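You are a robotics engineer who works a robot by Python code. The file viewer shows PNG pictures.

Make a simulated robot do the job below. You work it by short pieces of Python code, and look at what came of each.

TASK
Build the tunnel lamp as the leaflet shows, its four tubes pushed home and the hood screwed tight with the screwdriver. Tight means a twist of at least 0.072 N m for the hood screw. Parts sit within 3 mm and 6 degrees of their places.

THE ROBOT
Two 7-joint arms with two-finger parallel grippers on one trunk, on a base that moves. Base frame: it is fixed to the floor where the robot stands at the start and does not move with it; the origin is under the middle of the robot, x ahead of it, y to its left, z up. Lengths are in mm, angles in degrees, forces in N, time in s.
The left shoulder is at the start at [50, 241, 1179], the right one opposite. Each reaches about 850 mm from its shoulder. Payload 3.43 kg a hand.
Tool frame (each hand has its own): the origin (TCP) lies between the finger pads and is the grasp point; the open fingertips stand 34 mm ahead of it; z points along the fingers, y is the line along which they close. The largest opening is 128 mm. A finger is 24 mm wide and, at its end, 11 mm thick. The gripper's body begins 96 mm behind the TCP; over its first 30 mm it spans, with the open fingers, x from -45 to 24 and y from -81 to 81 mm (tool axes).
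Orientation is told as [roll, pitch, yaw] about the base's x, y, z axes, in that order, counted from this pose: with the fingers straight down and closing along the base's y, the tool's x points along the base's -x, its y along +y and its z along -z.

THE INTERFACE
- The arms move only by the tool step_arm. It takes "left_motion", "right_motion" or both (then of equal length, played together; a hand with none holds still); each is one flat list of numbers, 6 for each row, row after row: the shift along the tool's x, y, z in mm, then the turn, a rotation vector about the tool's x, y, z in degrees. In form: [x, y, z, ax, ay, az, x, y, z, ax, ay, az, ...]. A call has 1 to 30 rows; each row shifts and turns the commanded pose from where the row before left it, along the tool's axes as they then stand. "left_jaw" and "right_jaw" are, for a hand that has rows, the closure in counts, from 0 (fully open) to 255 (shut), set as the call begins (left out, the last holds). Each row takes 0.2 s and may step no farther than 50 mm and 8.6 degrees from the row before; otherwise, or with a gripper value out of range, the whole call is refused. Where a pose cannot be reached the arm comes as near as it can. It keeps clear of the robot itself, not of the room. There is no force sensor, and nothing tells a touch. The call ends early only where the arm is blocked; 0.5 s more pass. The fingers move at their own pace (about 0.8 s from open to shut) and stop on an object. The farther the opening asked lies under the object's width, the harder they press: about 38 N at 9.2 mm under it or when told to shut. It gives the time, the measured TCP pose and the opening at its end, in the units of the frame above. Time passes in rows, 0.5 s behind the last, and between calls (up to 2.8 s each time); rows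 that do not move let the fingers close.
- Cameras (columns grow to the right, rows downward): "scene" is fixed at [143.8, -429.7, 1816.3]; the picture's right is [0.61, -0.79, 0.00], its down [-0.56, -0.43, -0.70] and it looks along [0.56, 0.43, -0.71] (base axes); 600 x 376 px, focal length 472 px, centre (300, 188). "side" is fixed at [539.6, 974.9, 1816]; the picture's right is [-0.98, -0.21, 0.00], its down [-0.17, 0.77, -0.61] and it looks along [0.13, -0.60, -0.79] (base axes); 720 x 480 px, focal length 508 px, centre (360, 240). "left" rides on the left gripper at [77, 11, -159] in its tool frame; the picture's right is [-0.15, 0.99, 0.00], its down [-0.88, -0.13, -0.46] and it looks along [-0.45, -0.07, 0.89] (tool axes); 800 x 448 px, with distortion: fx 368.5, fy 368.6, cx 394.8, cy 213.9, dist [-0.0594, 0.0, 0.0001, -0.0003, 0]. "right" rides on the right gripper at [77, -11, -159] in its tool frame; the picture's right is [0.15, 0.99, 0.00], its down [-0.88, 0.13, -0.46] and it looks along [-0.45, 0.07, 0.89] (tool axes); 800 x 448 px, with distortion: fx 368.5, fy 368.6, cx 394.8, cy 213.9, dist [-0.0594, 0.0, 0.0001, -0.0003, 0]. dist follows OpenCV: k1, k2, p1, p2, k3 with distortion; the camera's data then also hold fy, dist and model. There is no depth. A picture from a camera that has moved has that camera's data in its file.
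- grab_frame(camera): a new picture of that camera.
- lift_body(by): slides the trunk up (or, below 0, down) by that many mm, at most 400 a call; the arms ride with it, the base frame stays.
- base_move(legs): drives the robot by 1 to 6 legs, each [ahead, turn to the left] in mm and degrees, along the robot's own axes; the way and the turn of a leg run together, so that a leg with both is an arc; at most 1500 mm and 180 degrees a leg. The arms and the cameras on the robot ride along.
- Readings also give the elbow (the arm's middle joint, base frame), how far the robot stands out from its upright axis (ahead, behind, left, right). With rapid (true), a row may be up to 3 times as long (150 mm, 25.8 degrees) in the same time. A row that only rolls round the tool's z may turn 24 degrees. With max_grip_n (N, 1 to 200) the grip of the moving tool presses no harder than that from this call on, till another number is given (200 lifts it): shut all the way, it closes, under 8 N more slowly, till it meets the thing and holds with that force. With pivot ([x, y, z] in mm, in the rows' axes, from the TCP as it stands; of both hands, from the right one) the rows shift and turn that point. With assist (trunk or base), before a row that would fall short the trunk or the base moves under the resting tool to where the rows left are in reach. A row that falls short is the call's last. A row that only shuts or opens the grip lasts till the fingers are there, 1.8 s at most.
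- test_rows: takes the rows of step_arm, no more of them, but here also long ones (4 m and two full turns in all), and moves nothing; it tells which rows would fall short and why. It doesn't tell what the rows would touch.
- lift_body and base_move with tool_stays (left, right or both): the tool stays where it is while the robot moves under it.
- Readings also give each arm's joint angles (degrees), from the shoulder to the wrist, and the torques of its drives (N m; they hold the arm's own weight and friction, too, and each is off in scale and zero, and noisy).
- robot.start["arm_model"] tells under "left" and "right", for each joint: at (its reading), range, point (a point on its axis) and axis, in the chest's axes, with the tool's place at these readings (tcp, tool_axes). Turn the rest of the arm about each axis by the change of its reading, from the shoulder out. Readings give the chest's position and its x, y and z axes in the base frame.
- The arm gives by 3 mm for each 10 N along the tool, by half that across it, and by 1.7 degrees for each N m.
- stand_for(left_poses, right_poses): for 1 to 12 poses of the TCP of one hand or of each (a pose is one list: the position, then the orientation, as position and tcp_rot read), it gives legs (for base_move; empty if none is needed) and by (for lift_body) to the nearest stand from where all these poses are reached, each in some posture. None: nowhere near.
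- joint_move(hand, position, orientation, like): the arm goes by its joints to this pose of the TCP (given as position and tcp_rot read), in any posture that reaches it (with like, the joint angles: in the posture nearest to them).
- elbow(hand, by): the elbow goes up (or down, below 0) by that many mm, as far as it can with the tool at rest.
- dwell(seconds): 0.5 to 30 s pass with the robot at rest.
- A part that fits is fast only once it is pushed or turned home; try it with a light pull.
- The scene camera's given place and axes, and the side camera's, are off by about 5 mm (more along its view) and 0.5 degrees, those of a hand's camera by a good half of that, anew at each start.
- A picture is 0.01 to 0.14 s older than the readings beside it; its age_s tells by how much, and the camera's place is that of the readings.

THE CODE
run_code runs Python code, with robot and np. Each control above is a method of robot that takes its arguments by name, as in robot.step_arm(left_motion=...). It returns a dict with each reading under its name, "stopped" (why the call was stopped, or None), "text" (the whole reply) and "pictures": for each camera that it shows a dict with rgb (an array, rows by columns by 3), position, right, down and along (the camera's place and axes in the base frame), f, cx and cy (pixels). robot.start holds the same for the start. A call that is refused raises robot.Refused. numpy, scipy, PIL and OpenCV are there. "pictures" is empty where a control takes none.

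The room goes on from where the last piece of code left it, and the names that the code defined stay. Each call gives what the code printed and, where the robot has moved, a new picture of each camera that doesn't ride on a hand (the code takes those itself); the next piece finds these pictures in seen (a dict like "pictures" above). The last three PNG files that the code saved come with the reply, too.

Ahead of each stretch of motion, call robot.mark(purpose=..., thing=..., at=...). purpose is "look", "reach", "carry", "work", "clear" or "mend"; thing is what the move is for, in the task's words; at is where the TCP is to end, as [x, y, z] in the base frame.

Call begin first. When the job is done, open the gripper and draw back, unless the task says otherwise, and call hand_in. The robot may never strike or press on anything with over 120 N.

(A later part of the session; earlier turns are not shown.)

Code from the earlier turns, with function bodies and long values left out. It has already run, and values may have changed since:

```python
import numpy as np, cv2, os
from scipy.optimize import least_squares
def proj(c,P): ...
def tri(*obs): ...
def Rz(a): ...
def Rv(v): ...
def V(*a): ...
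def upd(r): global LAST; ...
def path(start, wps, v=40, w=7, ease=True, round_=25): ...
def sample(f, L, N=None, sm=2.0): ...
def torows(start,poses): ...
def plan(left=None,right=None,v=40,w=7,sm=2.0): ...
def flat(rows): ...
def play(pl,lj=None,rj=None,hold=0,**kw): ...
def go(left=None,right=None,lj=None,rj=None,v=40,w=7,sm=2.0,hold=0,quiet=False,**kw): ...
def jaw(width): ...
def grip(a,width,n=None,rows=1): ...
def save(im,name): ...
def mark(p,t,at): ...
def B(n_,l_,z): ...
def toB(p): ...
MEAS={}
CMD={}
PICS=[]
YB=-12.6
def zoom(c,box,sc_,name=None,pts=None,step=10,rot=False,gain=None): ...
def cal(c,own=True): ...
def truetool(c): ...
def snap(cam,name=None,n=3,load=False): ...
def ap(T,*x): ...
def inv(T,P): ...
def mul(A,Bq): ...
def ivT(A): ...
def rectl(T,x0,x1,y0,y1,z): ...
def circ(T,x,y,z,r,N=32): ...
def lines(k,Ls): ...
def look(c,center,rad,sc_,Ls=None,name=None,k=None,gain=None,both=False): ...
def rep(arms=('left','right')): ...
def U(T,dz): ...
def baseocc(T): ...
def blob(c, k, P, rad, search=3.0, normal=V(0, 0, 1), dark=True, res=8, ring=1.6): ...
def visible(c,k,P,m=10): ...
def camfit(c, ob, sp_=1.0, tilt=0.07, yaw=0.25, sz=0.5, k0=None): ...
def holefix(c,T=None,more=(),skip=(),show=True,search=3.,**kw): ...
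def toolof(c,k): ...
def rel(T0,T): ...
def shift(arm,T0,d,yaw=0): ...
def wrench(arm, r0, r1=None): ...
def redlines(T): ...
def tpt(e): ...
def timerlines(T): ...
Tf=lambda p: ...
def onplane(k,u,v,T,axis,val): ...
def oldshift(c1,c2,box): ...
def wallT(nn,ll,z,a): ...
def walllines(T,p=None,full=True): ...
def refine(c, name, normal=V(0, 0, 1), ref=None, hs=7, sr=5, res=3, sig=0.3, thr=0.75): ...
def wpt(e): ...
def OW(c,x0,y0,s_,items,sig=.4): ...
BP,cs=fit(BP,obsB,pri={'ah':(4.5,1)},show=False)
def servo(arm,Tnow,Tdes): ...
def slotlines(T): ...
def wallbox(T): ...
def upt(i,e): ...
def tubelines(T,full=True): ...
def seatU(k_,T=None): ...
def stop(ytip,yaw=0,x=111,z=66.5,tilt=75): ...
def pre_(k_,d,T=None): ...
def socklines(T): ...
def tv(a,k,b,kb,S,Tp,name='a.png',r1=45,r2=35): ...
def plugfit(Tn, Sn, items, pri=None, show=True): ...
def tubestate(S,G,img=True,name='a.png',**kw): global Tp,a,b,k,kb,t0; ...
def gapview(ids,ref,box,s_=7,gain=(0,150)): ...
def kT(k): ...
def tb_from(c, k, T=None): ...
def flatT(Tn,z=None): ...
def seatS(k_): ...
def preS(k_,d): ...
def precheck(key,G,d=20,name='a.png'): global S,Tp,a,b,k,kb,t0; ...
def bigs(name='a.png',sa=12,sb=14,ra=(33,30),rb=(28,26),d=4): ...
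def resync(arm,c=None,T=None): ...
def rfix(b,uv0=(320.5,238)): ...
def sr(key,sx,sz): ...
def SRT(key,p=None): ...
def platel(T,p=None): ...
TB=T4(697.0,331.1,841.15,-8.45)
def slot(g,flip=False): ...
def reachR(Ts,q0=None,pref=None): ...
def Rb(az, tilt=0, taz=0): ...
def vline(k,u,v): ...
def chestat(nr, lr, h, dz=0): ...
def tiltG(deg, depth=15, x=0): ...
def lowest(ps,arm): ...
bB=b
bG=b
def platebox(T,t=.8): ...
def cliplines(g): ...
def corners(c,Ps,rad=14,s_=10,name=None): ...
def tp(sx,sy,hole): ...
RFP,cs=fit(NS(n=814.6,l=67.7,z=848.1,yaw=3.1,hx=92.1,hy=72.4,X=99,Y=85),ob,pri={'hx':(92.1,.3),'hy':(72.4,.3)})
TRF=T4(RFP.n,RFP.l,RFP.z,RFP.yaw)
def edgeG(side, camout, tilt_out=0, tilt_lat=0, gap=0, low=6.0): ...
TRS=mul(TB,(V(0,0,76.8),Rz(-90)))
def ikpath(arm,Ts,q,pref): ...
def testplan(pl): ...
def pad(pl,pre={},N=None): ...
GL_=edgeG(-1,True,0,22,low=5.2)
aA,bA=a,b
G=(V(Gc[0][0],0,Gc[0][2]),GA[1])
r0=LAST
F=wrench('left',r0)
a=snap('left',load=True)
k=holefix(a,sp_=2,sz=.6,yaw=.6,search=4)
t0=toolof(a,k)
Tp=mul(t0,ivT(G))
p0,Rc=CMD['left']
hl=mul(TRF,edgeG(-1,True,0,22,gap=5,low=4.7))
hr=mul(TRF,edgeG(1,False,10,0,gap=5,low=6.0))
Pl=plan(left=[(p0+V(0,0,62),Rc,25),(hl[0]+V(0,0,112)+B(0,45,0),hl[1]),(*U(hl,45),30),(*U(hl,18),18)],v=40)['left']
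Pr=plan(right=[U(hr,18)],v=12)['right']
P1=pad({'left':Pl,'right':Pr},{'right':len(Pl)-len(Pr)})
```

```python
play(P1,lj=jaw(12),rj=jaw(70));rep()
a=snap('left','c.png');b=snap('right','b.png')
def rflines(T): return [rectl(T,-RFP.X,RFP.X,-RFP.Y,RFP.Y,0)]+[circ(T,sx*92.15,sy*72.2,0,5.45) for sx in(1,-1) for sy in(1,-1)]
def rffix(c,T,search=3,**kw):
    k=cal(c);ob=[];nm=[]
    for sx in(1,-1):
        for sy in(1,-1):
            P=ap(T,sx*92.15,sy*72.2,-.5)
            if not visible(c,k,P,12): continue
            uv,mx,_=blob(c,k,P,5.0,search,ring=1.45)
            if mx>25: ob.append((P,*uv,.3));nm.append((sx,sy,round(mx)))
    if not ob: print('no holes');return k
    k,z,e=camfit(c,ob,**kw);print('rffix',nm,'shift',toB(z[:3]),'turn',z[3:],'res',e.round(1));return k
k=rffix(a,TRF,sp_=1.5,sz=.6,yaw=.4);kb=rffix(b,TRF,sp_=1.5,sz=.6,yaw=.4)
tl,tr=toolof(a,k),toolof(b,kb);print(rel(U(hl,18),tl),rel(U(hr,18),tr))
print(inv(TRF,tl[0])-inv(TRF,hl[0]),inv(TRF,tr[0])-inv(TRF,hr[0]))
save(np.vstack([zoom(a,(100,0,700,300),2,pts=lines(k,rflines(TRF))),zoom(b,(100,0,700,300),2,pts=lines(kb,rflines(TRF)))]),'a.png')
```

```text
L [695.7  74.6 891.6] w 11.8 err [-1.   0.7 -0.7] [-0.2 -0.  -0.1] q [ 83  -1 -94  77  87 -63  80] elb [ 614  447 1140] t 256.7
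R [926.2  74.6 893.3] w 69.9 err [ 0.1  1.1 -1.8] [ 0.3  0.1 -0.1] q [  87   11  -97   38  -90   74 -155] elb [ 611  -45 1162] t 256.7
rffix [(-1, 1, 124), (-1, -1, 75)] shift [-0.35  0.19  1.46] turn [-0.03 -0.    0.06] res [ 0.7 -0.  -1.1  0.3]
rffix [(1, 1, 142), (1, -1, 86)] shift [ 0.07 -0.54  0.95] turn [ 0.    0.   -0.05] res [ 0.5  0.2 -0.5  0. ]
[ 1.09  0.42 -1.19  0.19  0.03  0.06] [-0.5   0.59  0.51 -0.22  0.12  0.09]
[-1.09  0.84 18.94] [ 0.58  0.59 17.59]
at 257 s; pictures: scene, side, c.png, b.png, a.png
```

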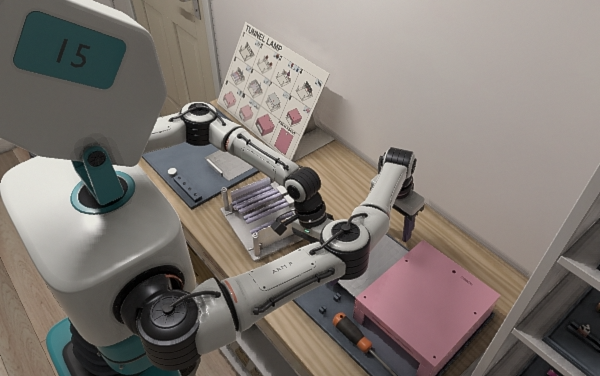

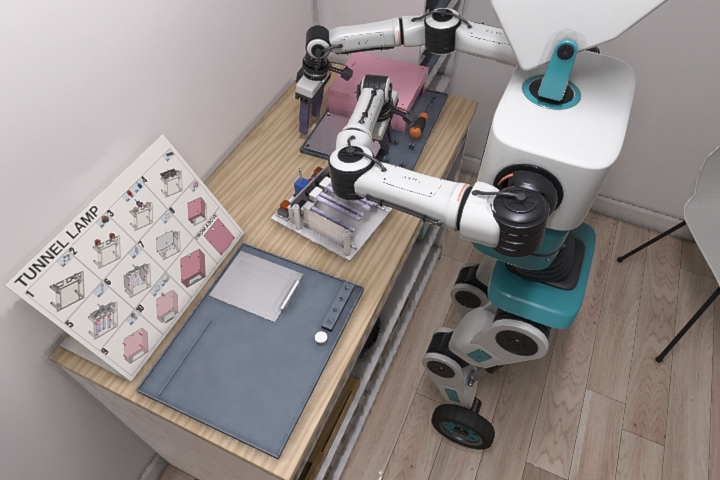

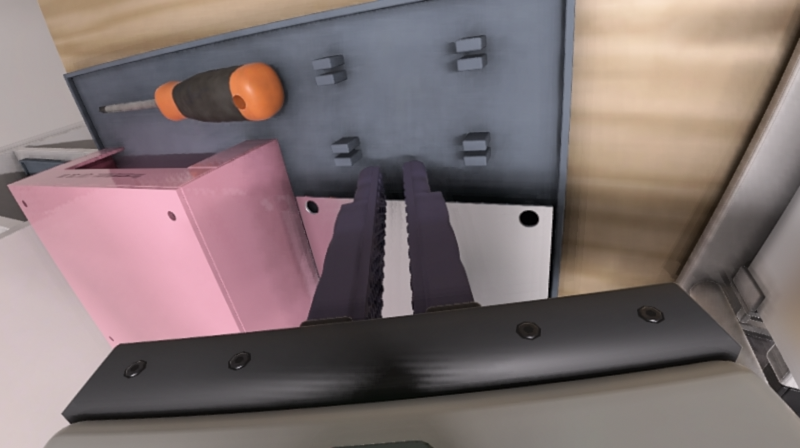

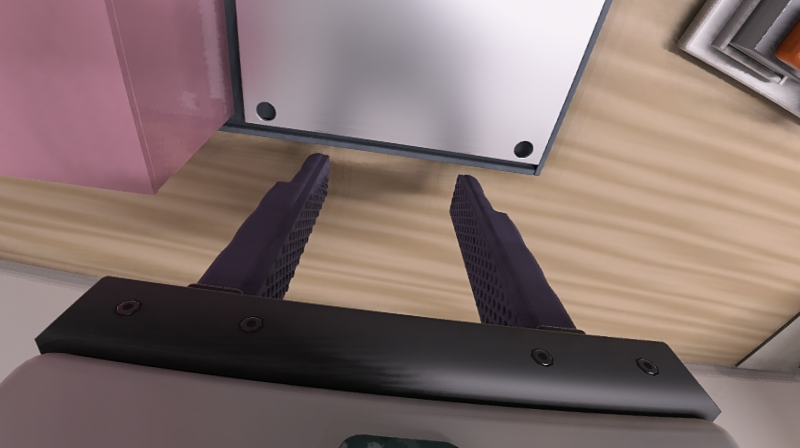

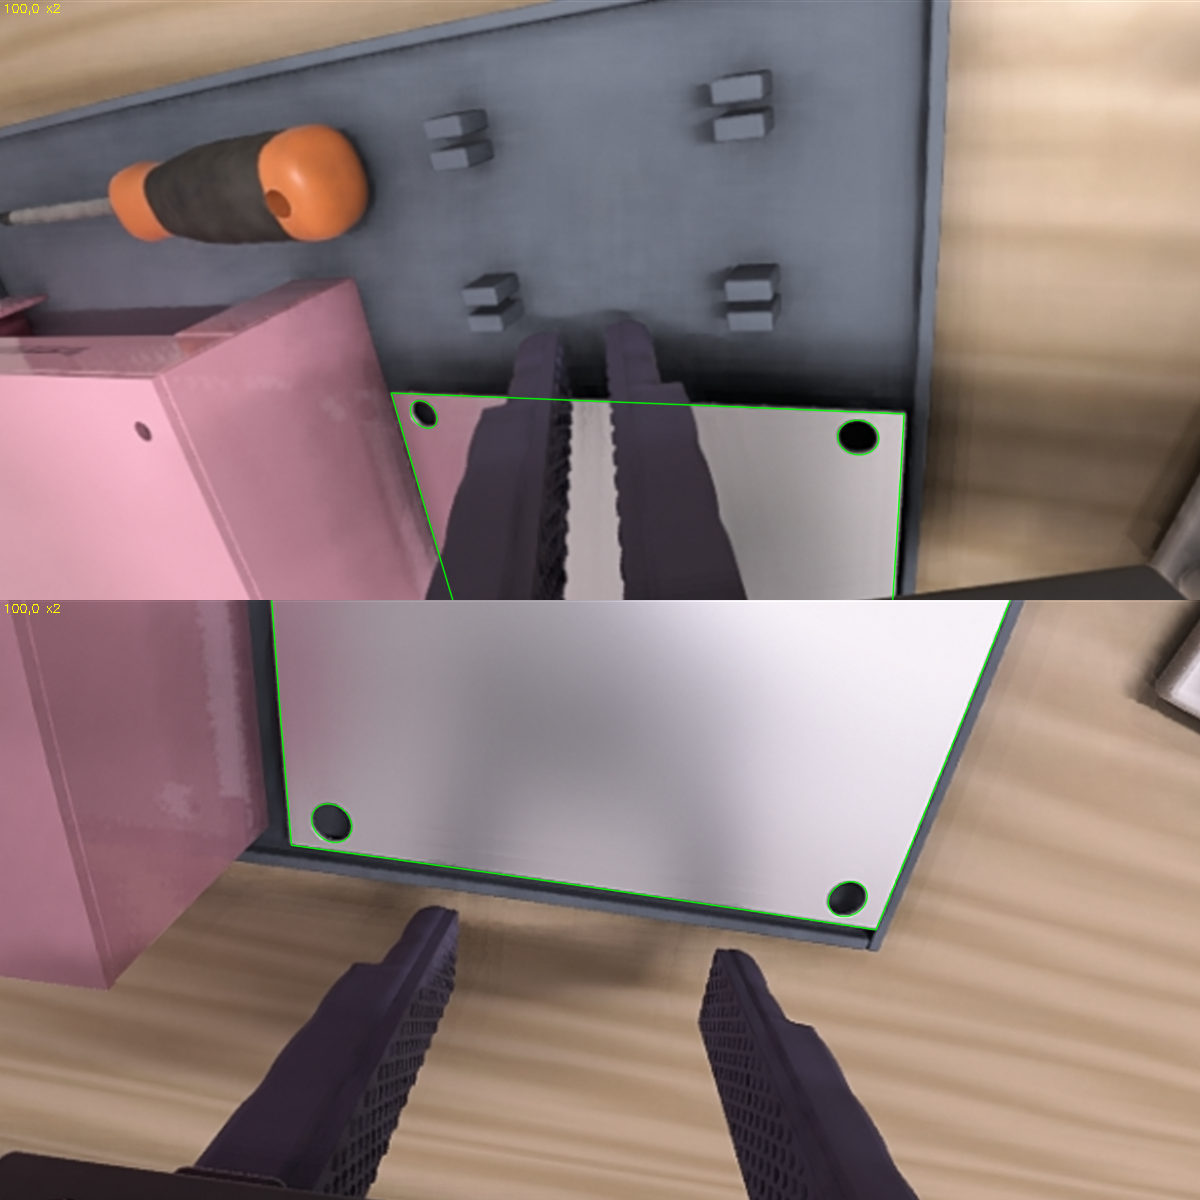

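```python
aE,bE=a,b
Pc=ap(TRF,106,87,-4)
cs_=[bB,bG,bA,bE,PICS[18],PICS[16]]
o=[look(c,Pc,16,13) for c in cs_]
save(np.vstack([np.hstack(o[:3]),np.hstack(o[3:])]),'a.png')
```

```text
at 257 s; pictures: a.png
```

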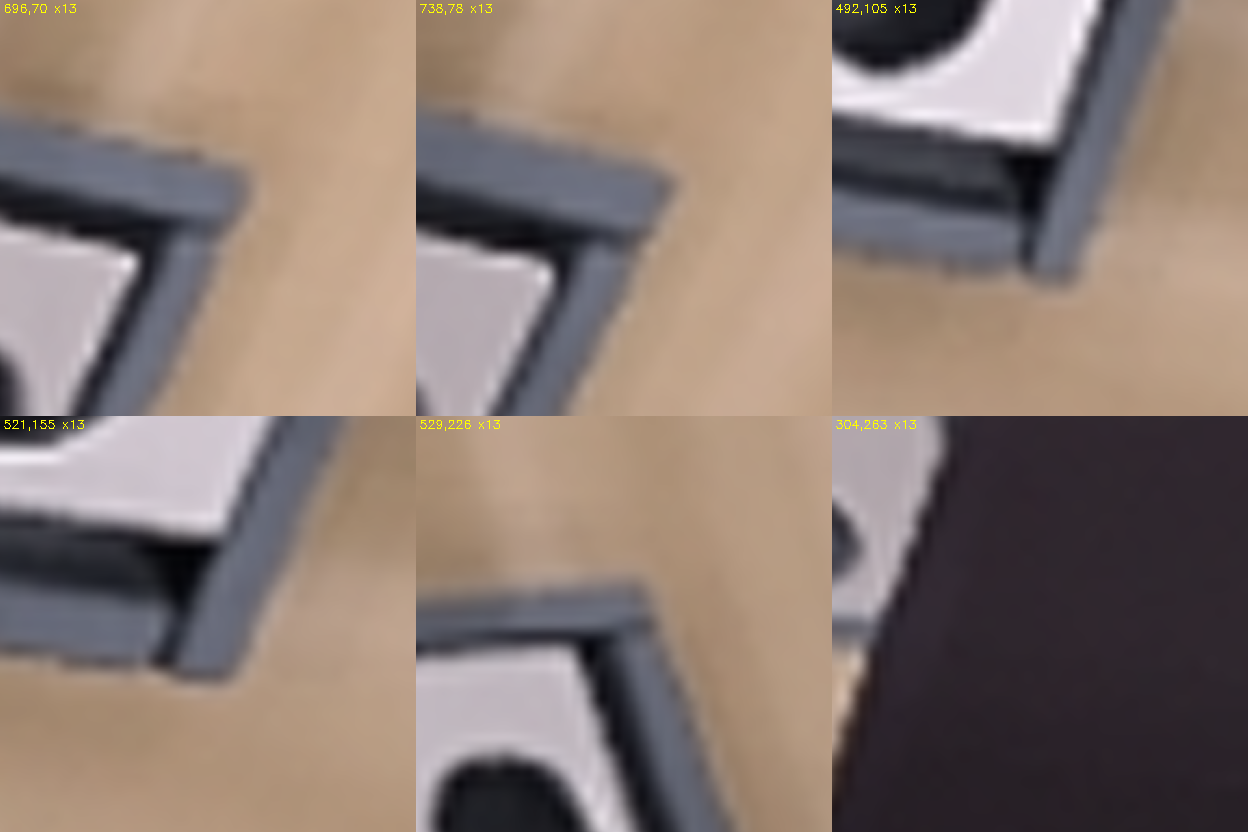

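```python
data=[(bB,696,70,141,258,254,175),(bG,738,78,140,265,266,178),(bA,492,105,224,144,240,288),(bE,521,155,221,124,232,270),(PICS[18],529,226,162,228,225,164)]
Pp,e=tri(*[(cal(c),x0+u/13,y0+v/13) for c,x0,y0,u,v,_,_ in data]);Pr_,e2=tri(*[(cal(c),x0+u/13,y0+v/13) for c,x0,y0,_,_,u,v in data])
print(inv(TRF,Pp),e,inv(TRF,Pr_),e2)
# holders' top and the floor beside them, in the left picture and earlier ones
o=[look(c,ap(TRF,-130,35,-3),(24,24),9) for c in(aE,aA,bB,PICS[131])]
save(np.vstack([np.hstack(o[:2]),np.hstack(o[2:])]),'a.png')
```

```text
[99.76 84.06  0.18] [0.3, 0.5, 0.8, 0.4, 0.2] [109.59  89.89  -4.96] [0.3, 0.5, 1.1, 0.4, 0.6]
at 257 s; pictures: a.png
```

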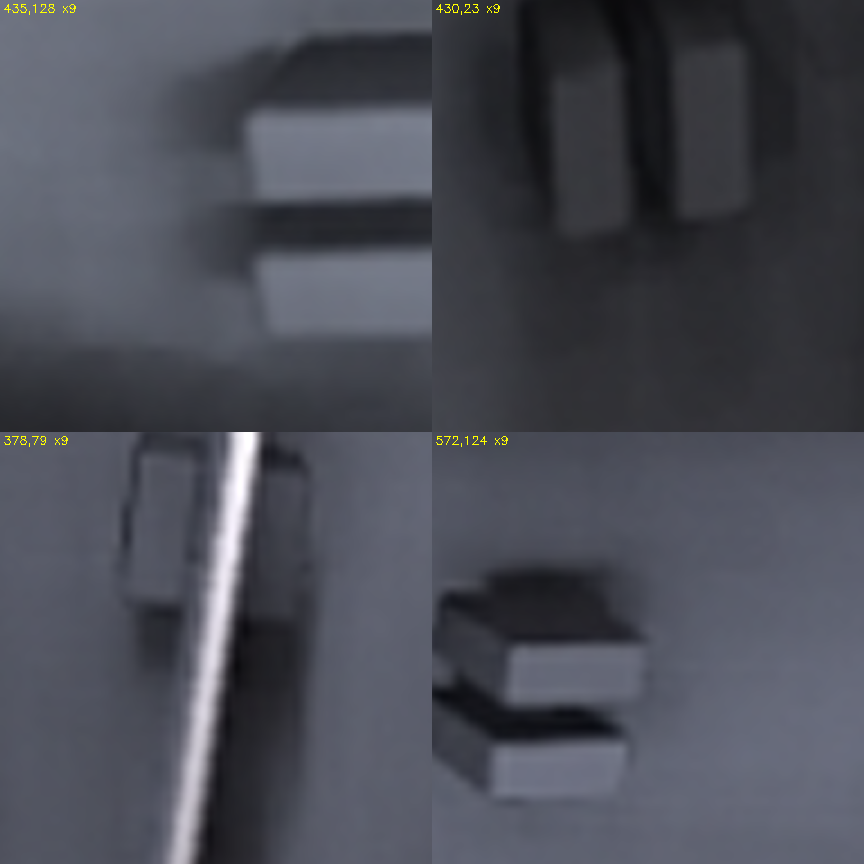

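```python
CMD['left']=(tl[0]-V(0,0,1.0),CMD['left'][1]);CMD['right']=(tr[0]-V(0,0,.6),CMD['right'][1])
def two_(T,sq,dz=0): return mul(T,edgeG(-1,True,0,22,gap=-sq,low=4.9-dz)),mul(T,edgeG(1,False,10,0,gap=-sq,low=5.5-dz))
l1,r1=two_(TRF,-2.5,4);l2,r2=two_(TRF,-1.5)
r0=LAST
go(left=[l1,(*l2,4)],right=[r1,(*r2,4)],lj=255,rj=jaw(70),v=6,hold=1,max_grip_n=30)
print(wrench('left',r0),wrench('right',r0));rF=LAST
a=snap('left');b=snap('right');aE2,bE2=a,b
print(inv(TRF,truetool(a)[0])-inv(TRF,l2[0]),inv(TRF,truetool(b)[0])-inv(TRF,r2[0]))
save(np.vstack([zoom(a,(280,130,500,230),5),zoom(b,(280,120,500,220),5)]),'a.png')
```

```text
L [699.4  74.3 874.5] w 0.0 err [-0.7  0.2  0.4] [-0.2 -0.  -0.1] q [ 81  -2 -94  75  86 -62  79] elb [ 612  452 1131] t 258.1
R [922.9  73.  877.3] w 69.9 err [ 0.4 -0.4 -0.3] [ 0.2  0.2 -0.2] q [  86   12  -97   40  -91   72 -154] elb [ 609  -51 1154] t 258.1
[ 0.4   0.8  -0.1  -0.17  0.1  -0.06] [-1.1  -0.1   0.8  -0.04 -0.26 -0.1 ]
[-0.19  0.3   0.48] [ 0.51 -0.15  0.27]
at 258 s; pictures: scene, side, a.png
```

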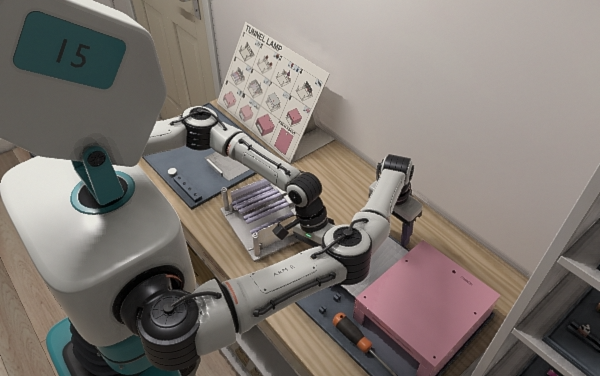

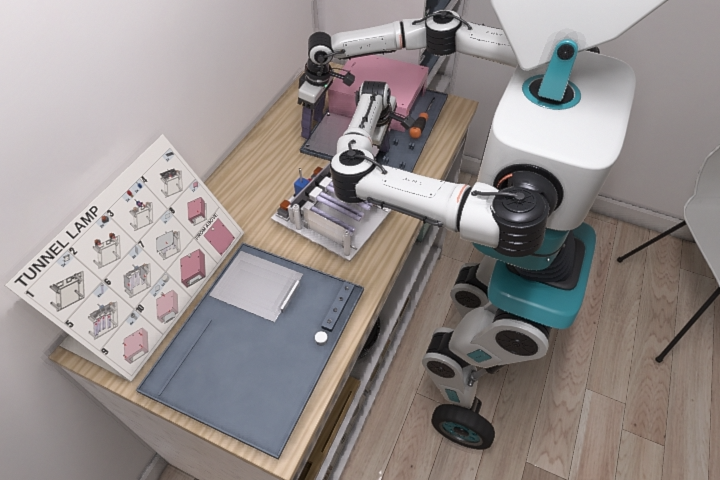

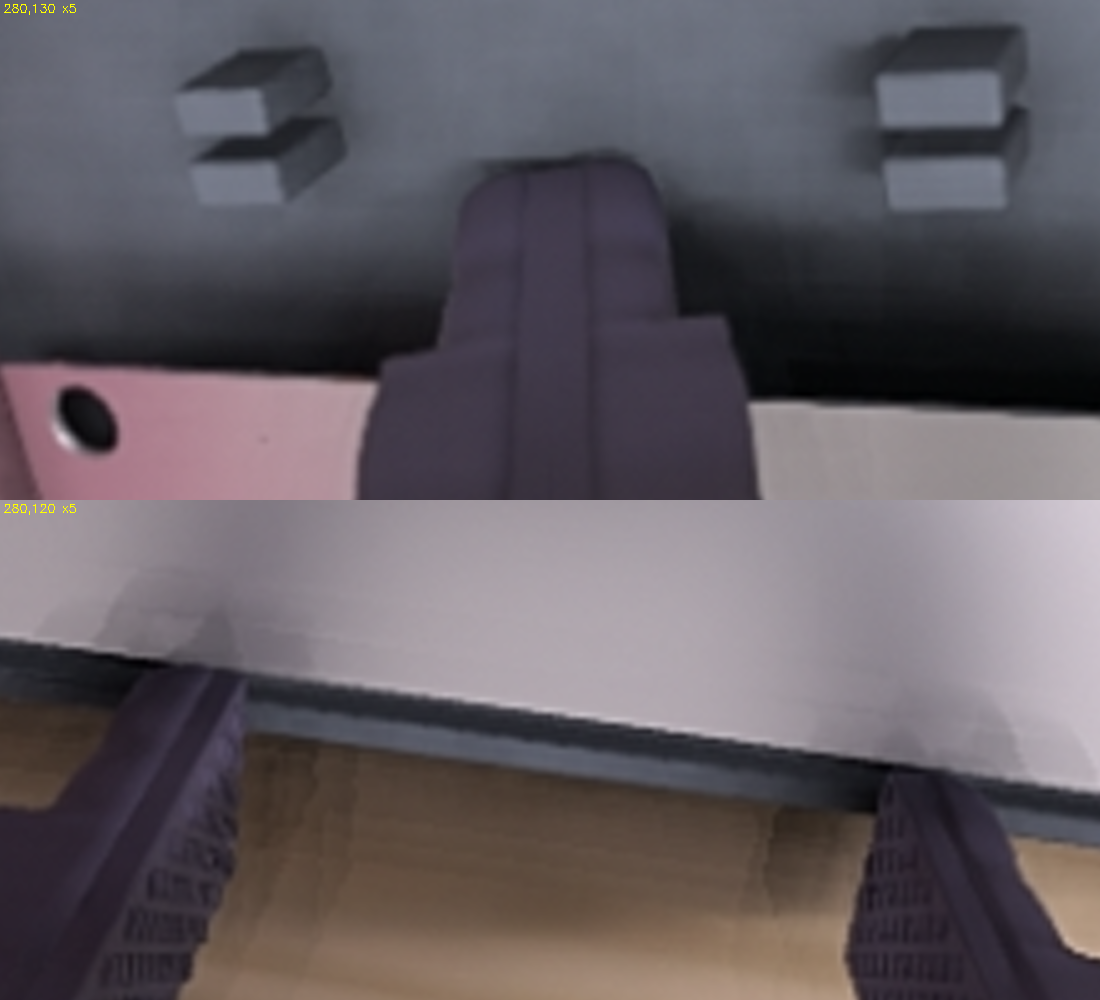

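```python
l3,r3=two_(TRF,0,-.7);l4,r4=two_(TRF,5,-.7)
go(left=[l3,l4],right=[r3,r4],v=3,hold=1)
print(wrench('left',rF),wrench('right',rF))
a1=snap('left',load=True);b1=snap('right',load=True)
mark('carry','top reflector',mul(TRS,GL_)[0])
go(left=[U(l4,9)],right=[U(r4,9)],v=4,hold=1)
print(wrench('left',rF),wrench('right',rF))
a=snap('left',load=True);b=snap('right',load=True)
print('left view',oldshift(a1,a,(515,215,560,250)),oldshift(a1,a,(283,200,310,228)),'right view',oldshift(b1,b,(240,105,275,140)),oldshift(b1,b,(520,145,555,180)))
save(np.vstack([zoom(a,(250,130,580,260),3.5),zoom(b,(230,90,560,220),3.5)]),'a.png')
```

```text
L [702.   73.5 874.5] w 0.0 err [-4.7 -0.9  1.1] [-0.3  0.7 -0.5] q [ 80  -2 -94  73  88 -62  77] elb [ 612  445 1127] t 259.4
R [919.4  70.9 877.7] w 70.0 err [ 3.2 -2.1  0.8] [ 0.2 -0.7  0.1] q [  86   14  -98   44  -92   72 -152] elb [ 609  -63 1153] t 259.4
[-10.2    1.1    1.3   -0.03  -0.32   0.25] [11.4   0.2  -0.7  -0.08  0.27  0.19]
L [700.8  74.4 883. ] w 0.0 err [-5.9 -0.   0.6] [-0.2  0.7 -0.4] q [ 81  -2 -93  74  88 -63  78] elb [ 612  448 1131] t 260.9
R [918.5  72.3 886.1] w 70.0 err [ 2.4 -0.7  0.2] [ 0.2 -0.6  0. ] q [  87   15  -97   45  -91   72 -152] elb [ 611  -62 1155] t 260.9
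[-7.9  -1.8  -1.7   0.2  -0.07  0.07] [ 9.8   0.7  -1.9  -0.16  0.16  0.05]
left view (array([-0.01,  0.18], dtype=float32), 1.0) (array([-0.11, -0.24], dtype=float32), 0.97) right view (array([ 0.04, -0.13], dtype=float32), 0.99) (array([0.06, 0.06], dtype=float32), 0.98)
at 261 s; pictures: scene, side, a.png
```

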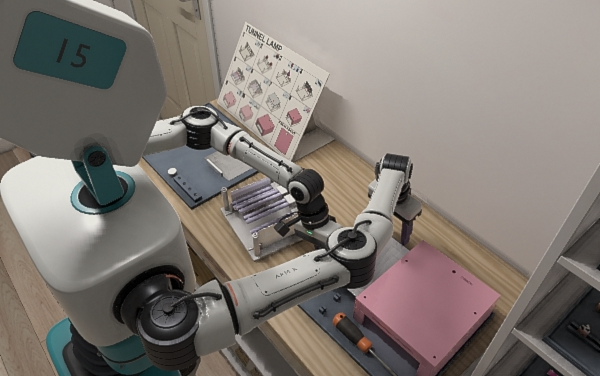

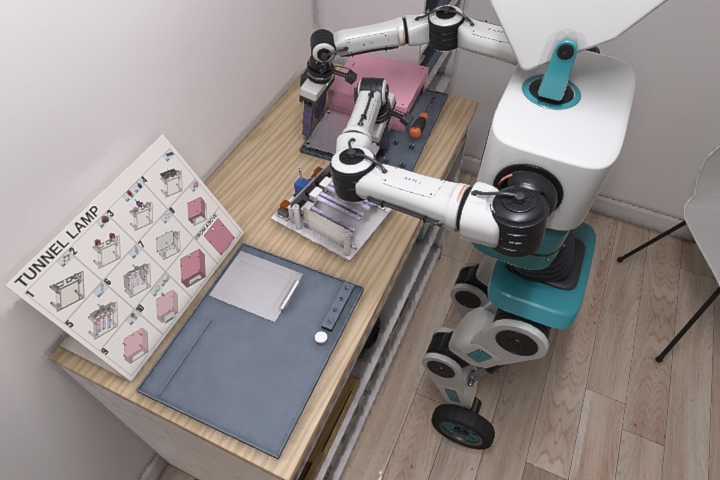

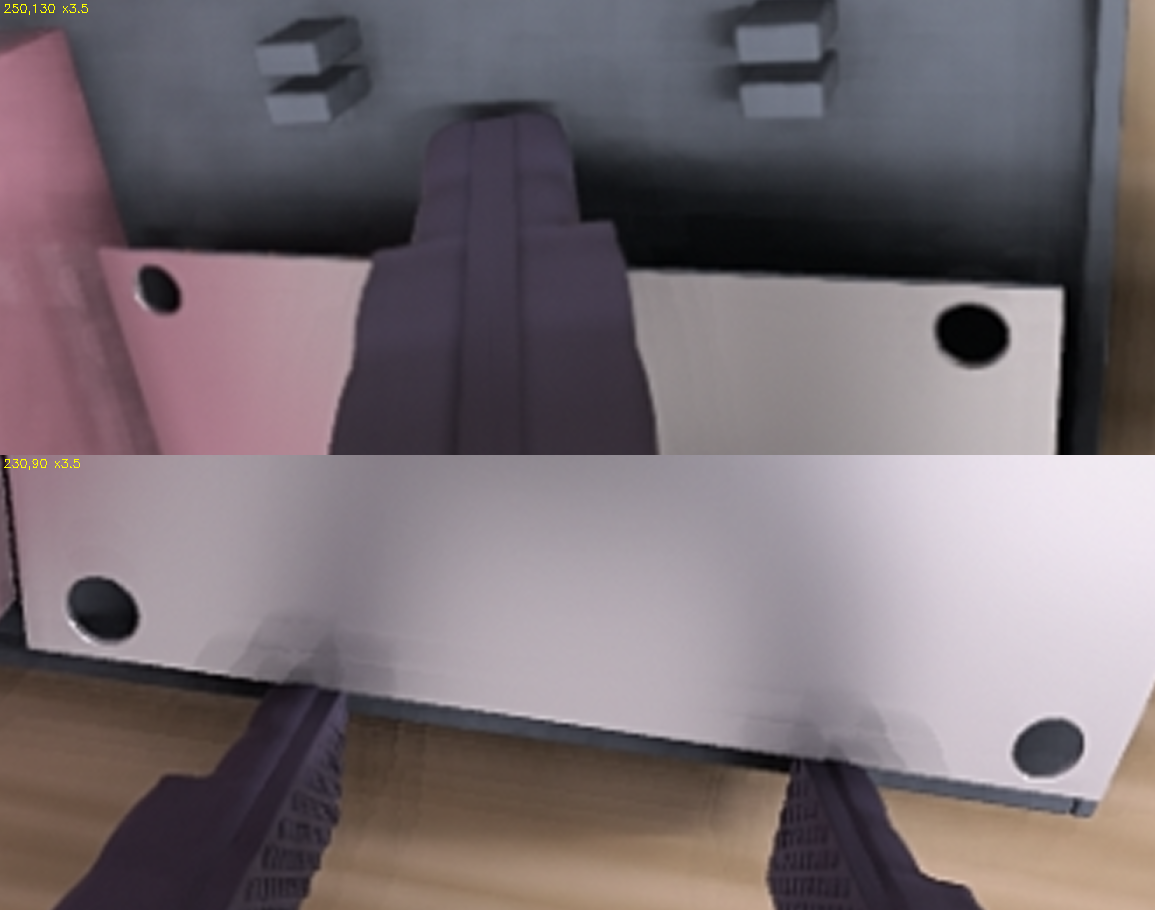

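```python
OBJ=U(TRF,9)
HG={a_:mul(ivT(OBJ),CMD[a_]) for a_ in('left','right')}
def plan2(wps,v=22,w=5,sm=2.5):
    f,L=path(OBJ,wps,v,w);N=max(1,int(np.ceil(L+sm)));Ts=sample(f,L,N,sm)
    return {a_:[mul(T,HG[a_]) for T in Ts] for a_ in HG},Ts
def go2(wps,v=22,w=5,sm=2.5,hold=0,chk=True):
    global OBJ
    pl_,Ts=plan2(wps,v,w,sm)
    if chk:
        t_=robot.test_rows(**{a_+'_motion':flat(torows(CMD[a_],ps[:30])) for a_,ps in pl_.items()})['text']
        if 'every row' not in t_: print(t_);return False
    play(pl_,hold=hold);OBJ=Ts[-1];rep();return True
T1_=(TRF[0]+B(-5,14,110),TRF[1])
# whole way first, as a test only
pl_,Ts=plan2([T1_,U(TRS,42),U(TRS,17)],v=25,w=5.5);print(len(Ts));testplan({k_:v_[:30] for k_,v_ in pl_.items()})
go2([T1_])
a=snap('left',load=True);b=snap('right',load=True)
def slip(): print('left view',oldshift(a1,a,(515,215,545,236)),oldshift(a1,a,(286,204,304,222)),'right view',oldshift(b1,b,(246,121,272,146)),oldshift(b1,b,(516,160,543,186)))
slip();save(np.vstack([a['rgb'],b['rgb']]),'a.png')
```

```text
27
every row is in reach
L [697.9  86.4 984.4] w 0.0 err [-3.8 -2.   1. ] [-0.2  0.7 -0.5] q [ 91   1 -86  80  95 -72  80] elb [ 615  465 1183] t 262.9
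R [916.3  85.4 986.7] w 70.0 err [ 5.1 -1.6 -0.2] [ 0.2 -0.6  0. ] q [  96   14  -95   48  -89   82 -150] elb [ 607  -60 1208] t 262.9
left view (array([ 0.14, -0.1 ], dtype=float32), 0.99) (array([-0.94,  0.32], dtype=float32), 0.9) right view (array([-0.14,  0.16], dtype=float32), 0.97) (array([0.4 , 0.48], dtype=float32), 0.75)
at 263 s; pictures: scene, side, a.png
```

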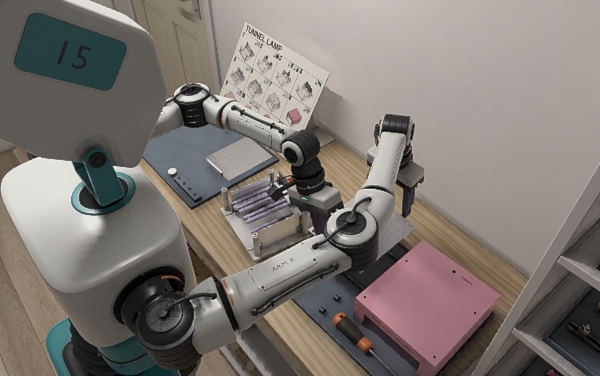

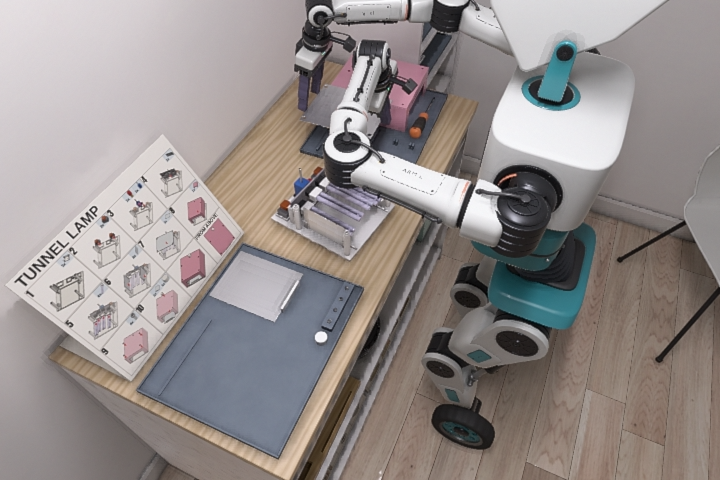

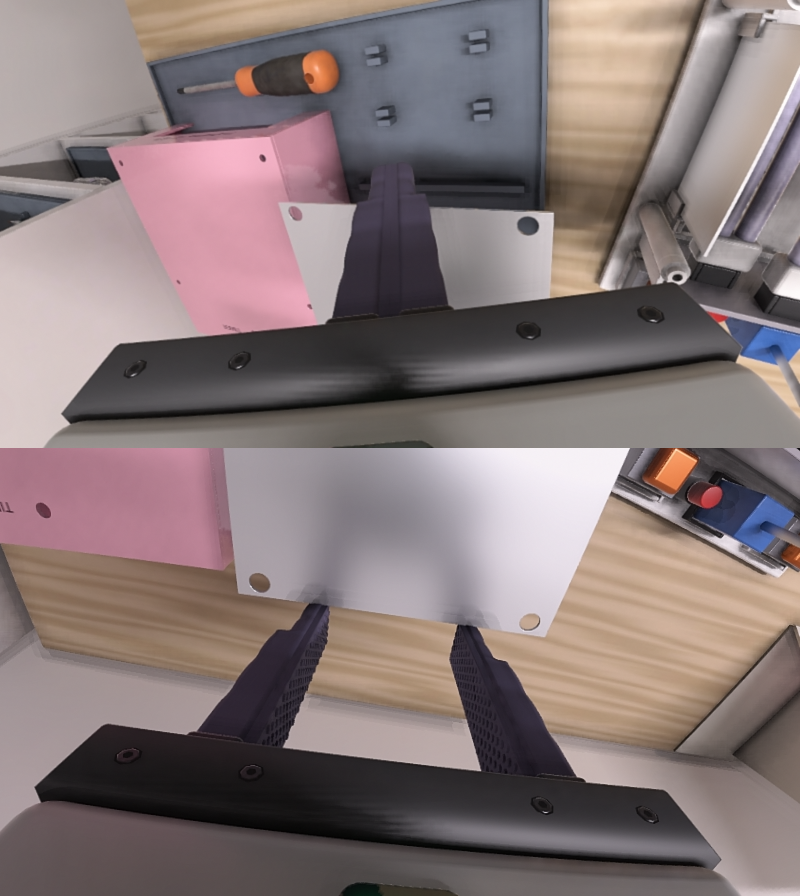

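```python
ok=go2([U(TRS,42),(*U(TRS,16),12)],v=25,w=5)
a=snap('left','a.png',load=True);b=snap('right','b.png',load=True);slip()
```

```text
L [724.5 436.6 960.9] w 0.0 err [-0.8  1.4  1. ] [-0.1 -0.3 -0.2] q [  94   30  -96   75  107 -105  -53] elb [ 582  618 1195] t 268.4
R [682.8 229.9 966.1] w 70.0 err [ 0.8 -0.3  2.8] [ 0.2 -0.   0. ] q [100   6 -98  87 -80  94  -3] elb [ 612  -20 1228] t 268.4
left view (array([-17.2 ,  -1.74], dtype=float32), -0.23) (array([6.81, 0.14], dtype=float32), 0.56) right view (array([-0.29, -3.14], dtype=float32), 0.24) (array([ -4.66, -12.14], dtype=float32), -0.02)
at 268 s; pictures: scene, side, a.png, b.png
```

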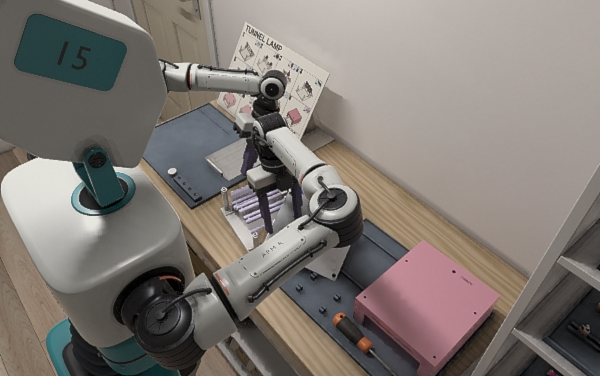

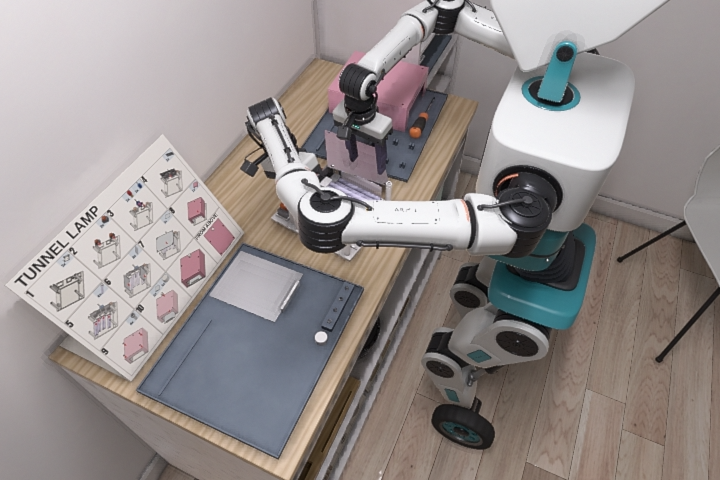

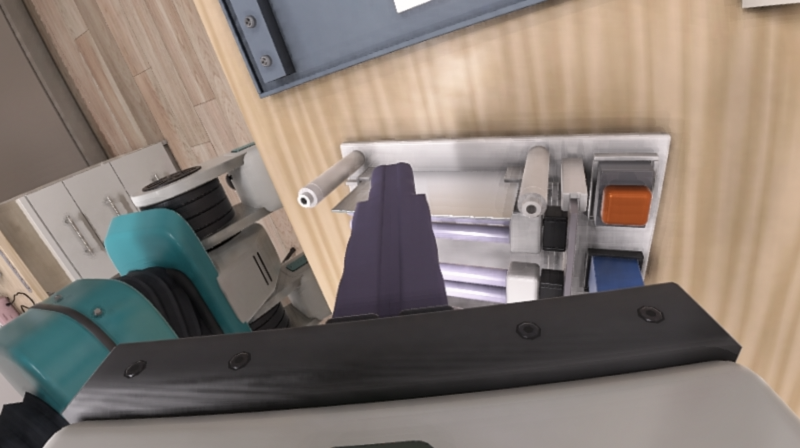

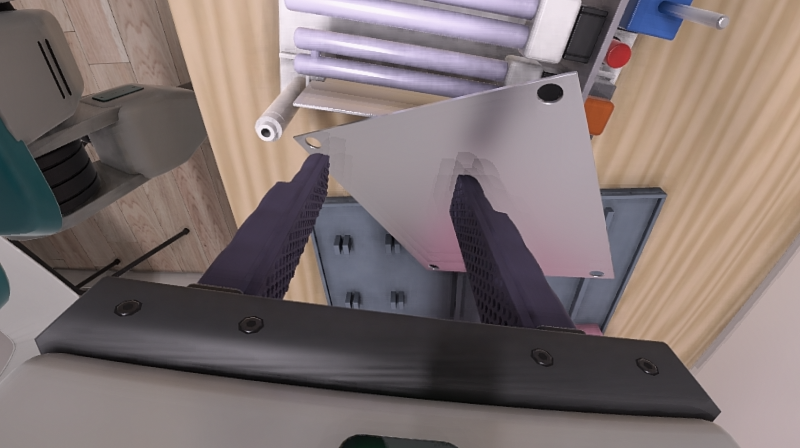

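```python
sd=snap('side');sc=snap('scene')
aM,bM=a,b
zoom(b,(230,40,680,300),3,'a.png')
save(np.hstack([zoom(sd,(270,100,450,270),4),zoom(sc,(220,170,390,340),4)]),'b.png')
k=holefix(a,sp_=2,sz=.6,yaw=.6,search=4);print(flatT(tb_from(a,k)))
kb=holefix(b,sp_=2,sz=.6,yaw=.6,search=4);print(flatT(tb_from(b,kb)))
print(LAST['text'])
```

```text
holefix 155 ['NL', 'FL'] shift [0.58 0.62 0.93] turn [ 0.    0.02 -0.09] res [-0.6  0.1  0.4  0. ]
[696.62 330.44 840.21  -8.36]
holefix 156 ['NR'] shift [-0.81 -0.39  0.04] turn [0.   0.   0.07] res [-0.  0.]
[697.93 331.47 841.11  -8.52]
clock: 268.4
left_position: [802.3, 268.0, 960.9]
left_tcp_rot: [-21.7, -0.1, -111.3]
left_grip_width: 0.0
left_joint angles: [94.1, 30.3, -96.0, 74.7, 107.2, -104.8, -53.3]
left_joint torques: [14.61, 0.8, 5.59, -0.8, 0.22, -0.35, 0.0]
left_elbow: [703.2, 476.1, 1195.2]
right_position: [716.5, 75.4, 966.1]
right_tcp_rot: [0.0, -9.8, -111.0]
right_grip_width: 70.0
right_joint angles: [99.9, 6.5, -98.1, 86.6, -80.3, 93.5, -2.8]
right_joint torques: [14.27, 1.46, 5.08, -0.3, 0.02, 0.23, -0.08]
right_elbow: [592.6, -152.6, 1228.4]
left joints allow a turn about the tool's z of: [120.0, -240.0]
right joints allow a turn about the tool's z of: [180.0, -170.0]
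trunk travel left (down, up): [-349.0, 52.0]
robot x, y, heading: [299.3, 177.0, -12.4]
stands out: [613.0, 280.0, 446.0, 313.0]
chest position: [301.2, 176.4, 1176.3]
chest axes: [[0.9759, -0.2183, 0.0], [0.2183, 0.9759, 0.0], [0.0, 0.0, 1.0]]
at 268 s; pictures: a.png, b.png
```

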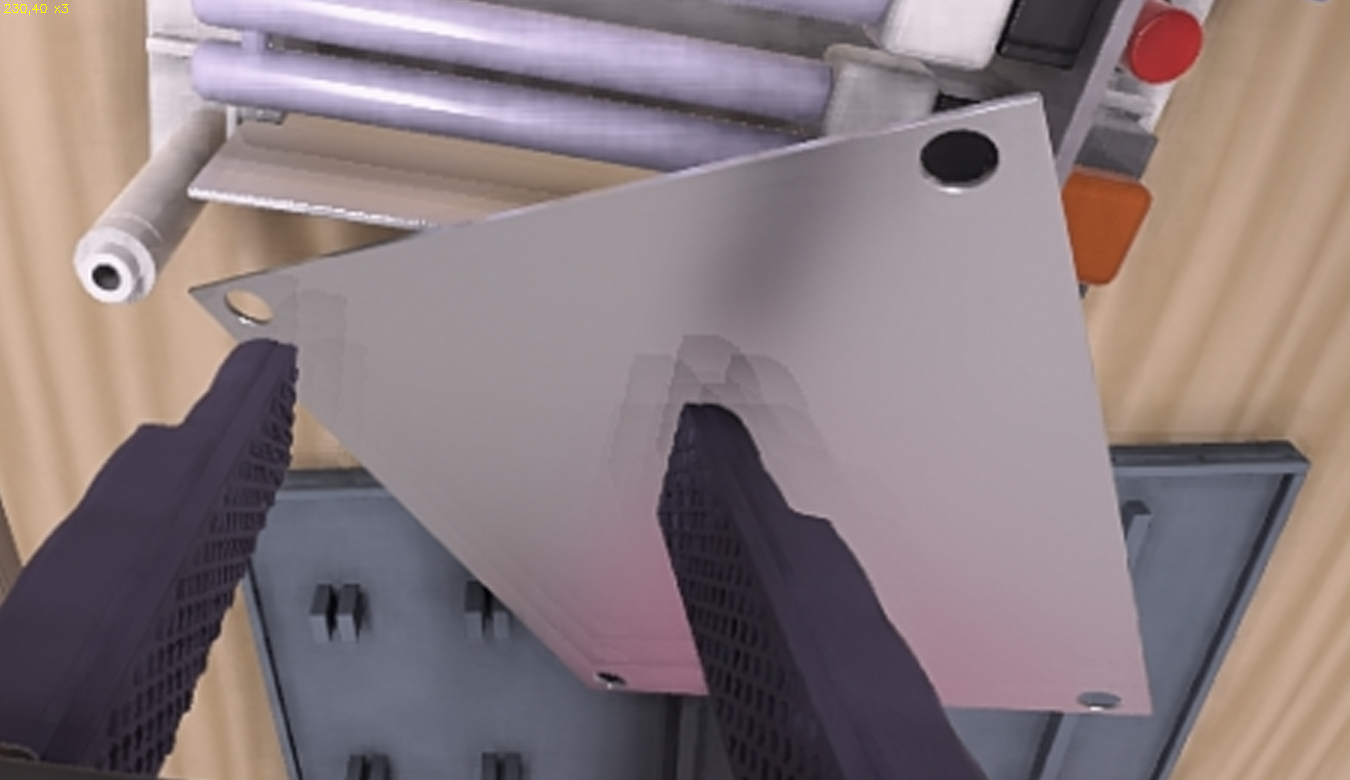

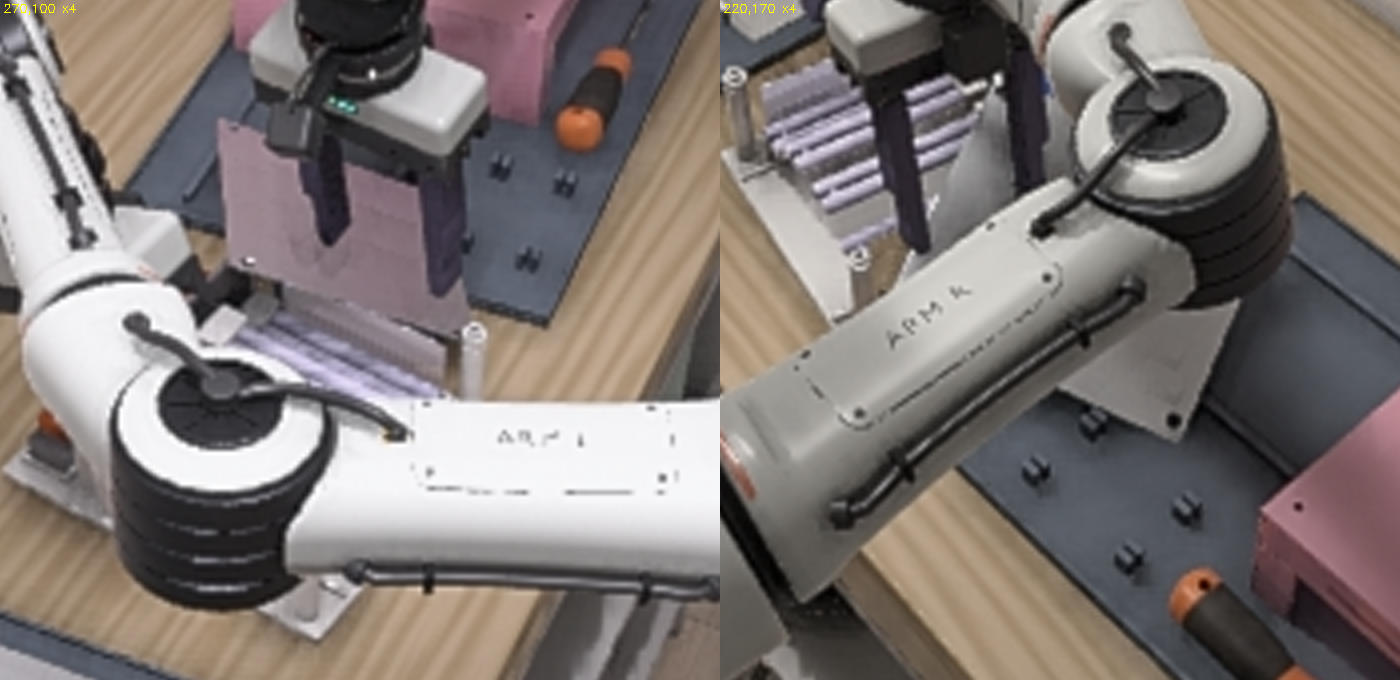

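```python
uvs=np.array([(188,290),(1040,94),(1153,715),(591,686),(248,305),(959,160),(1099,702),(609,681)])/3+[230,40]
def fitplate(items,T0):
    def Tz(z): return (T0[0]+z[:3],Rv(z[3:])@T0[1])
    r=least_squares(lambda z:np.concatenate([(proj(k_,[ap(Tz(z),P) for P in Ps])-uv).ravel() for k_,Ps,uv in items]),np.zeros(6),loss='soft_l1')
    return Tz(r.x),r.fun
for nm,sg,yaw in(('long edge up',[(-1,1),(1,1),(1,-1),(-1,-1)],10),('short edge up',[(-1,-1),(-1,1),(1,1),(1,-1)],-80)):
    Ps=[(x*RFP.X,y*RFP.Y,0) for x,y in sg]+[(x*92.15,y*72.1,0) for x,y in sg]
    T,e=fitplate([(kb,Ps,uvs)],(B(760,170,900),Rz(YB+10)@Rv([35,0,0])@Rz(yaw-10)))
    print(nm,abs(e).max(),[toB(ap(T,P)).round(1) for P in Ps[:4]],'normal',toB(T[1][:,2]))
    if abs(e).max()<2: TF=T;sgF=sg
tr=toolof(b,kb)
print('right fingertips in plate frame',[inv(TF,ap(tr,x,y,34)).round(1) for x in(-12,12) for y in(-46,-35,35,46)])
print('post FR',inv(TF,ap(TB,BP.px,-BP.py,BP.ph)),'NR',inv(TF,ap(TB,-BP.px,-BP.py,BP.ph)),'side refl',[inv(TF,ap(TB,x,-80.2,72)).round(1) for x in(-60,60)],'wall',inv(TF,ap(TB,94.4,-85.5,73.2)))
print([inv(TB,ap(TF,x*RFP.X,y*RFP.Y,0)).round(1) for x,y in sgF])
save(np.hstack([look(sd,TF[0],70,5,rflines(TF)),look(sc,TF[0],70,5,rflines(TF))]),'a.png')
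```

```text
long edge up 36.908629109627725 [array([603.9, 209.4, 840.5]), array([763. , 288.8, 932.9]), array([840.6, 140.4, 926.6]), array([681.5,  61.1, 834.3])] normal [-0.39 -0.24  0.89]
short edge up 0.7345424293748124 [array([616. , 232.8, 889.7]), array([756. , 294.1, 958.3]), array([853.8, 126.6, 908.3]), array([713.8,  65.3, 839.8])] normal [-0.25 -0.41  0.88]
right fingertips in plate frame [array([-90.9, -55.3,  39.9]), array([-84.2, -46.7,  37.9]), array([-41.9,   7.5,  24.7]), array([-35.3,  16. ,  22.6]), array([-107.7,  -45.5,   25.9]), array([-101.1,  -37. ,   23.9]), array([-58.8,  17.2,  10.7]), array([-52.2,  25.7,   8.6])]
post FR [-37.65  44.78  -4.4 ] NR [-125.34  -67.07   22.85] side refl [array([-124.4,  -55.7,    6.7]), array([-51.7,  37. , -15.9])] wall [-27.15  61.52 -18.96]
[array([ -65.7, -109.2,   48.6]), array([ 63.8, -27.9, 117.2]), array([ 185.2, -179.2,   67.2]), array([  55.7, -260.5,   -1.4])]
at 268 s; pictures: a.png
```

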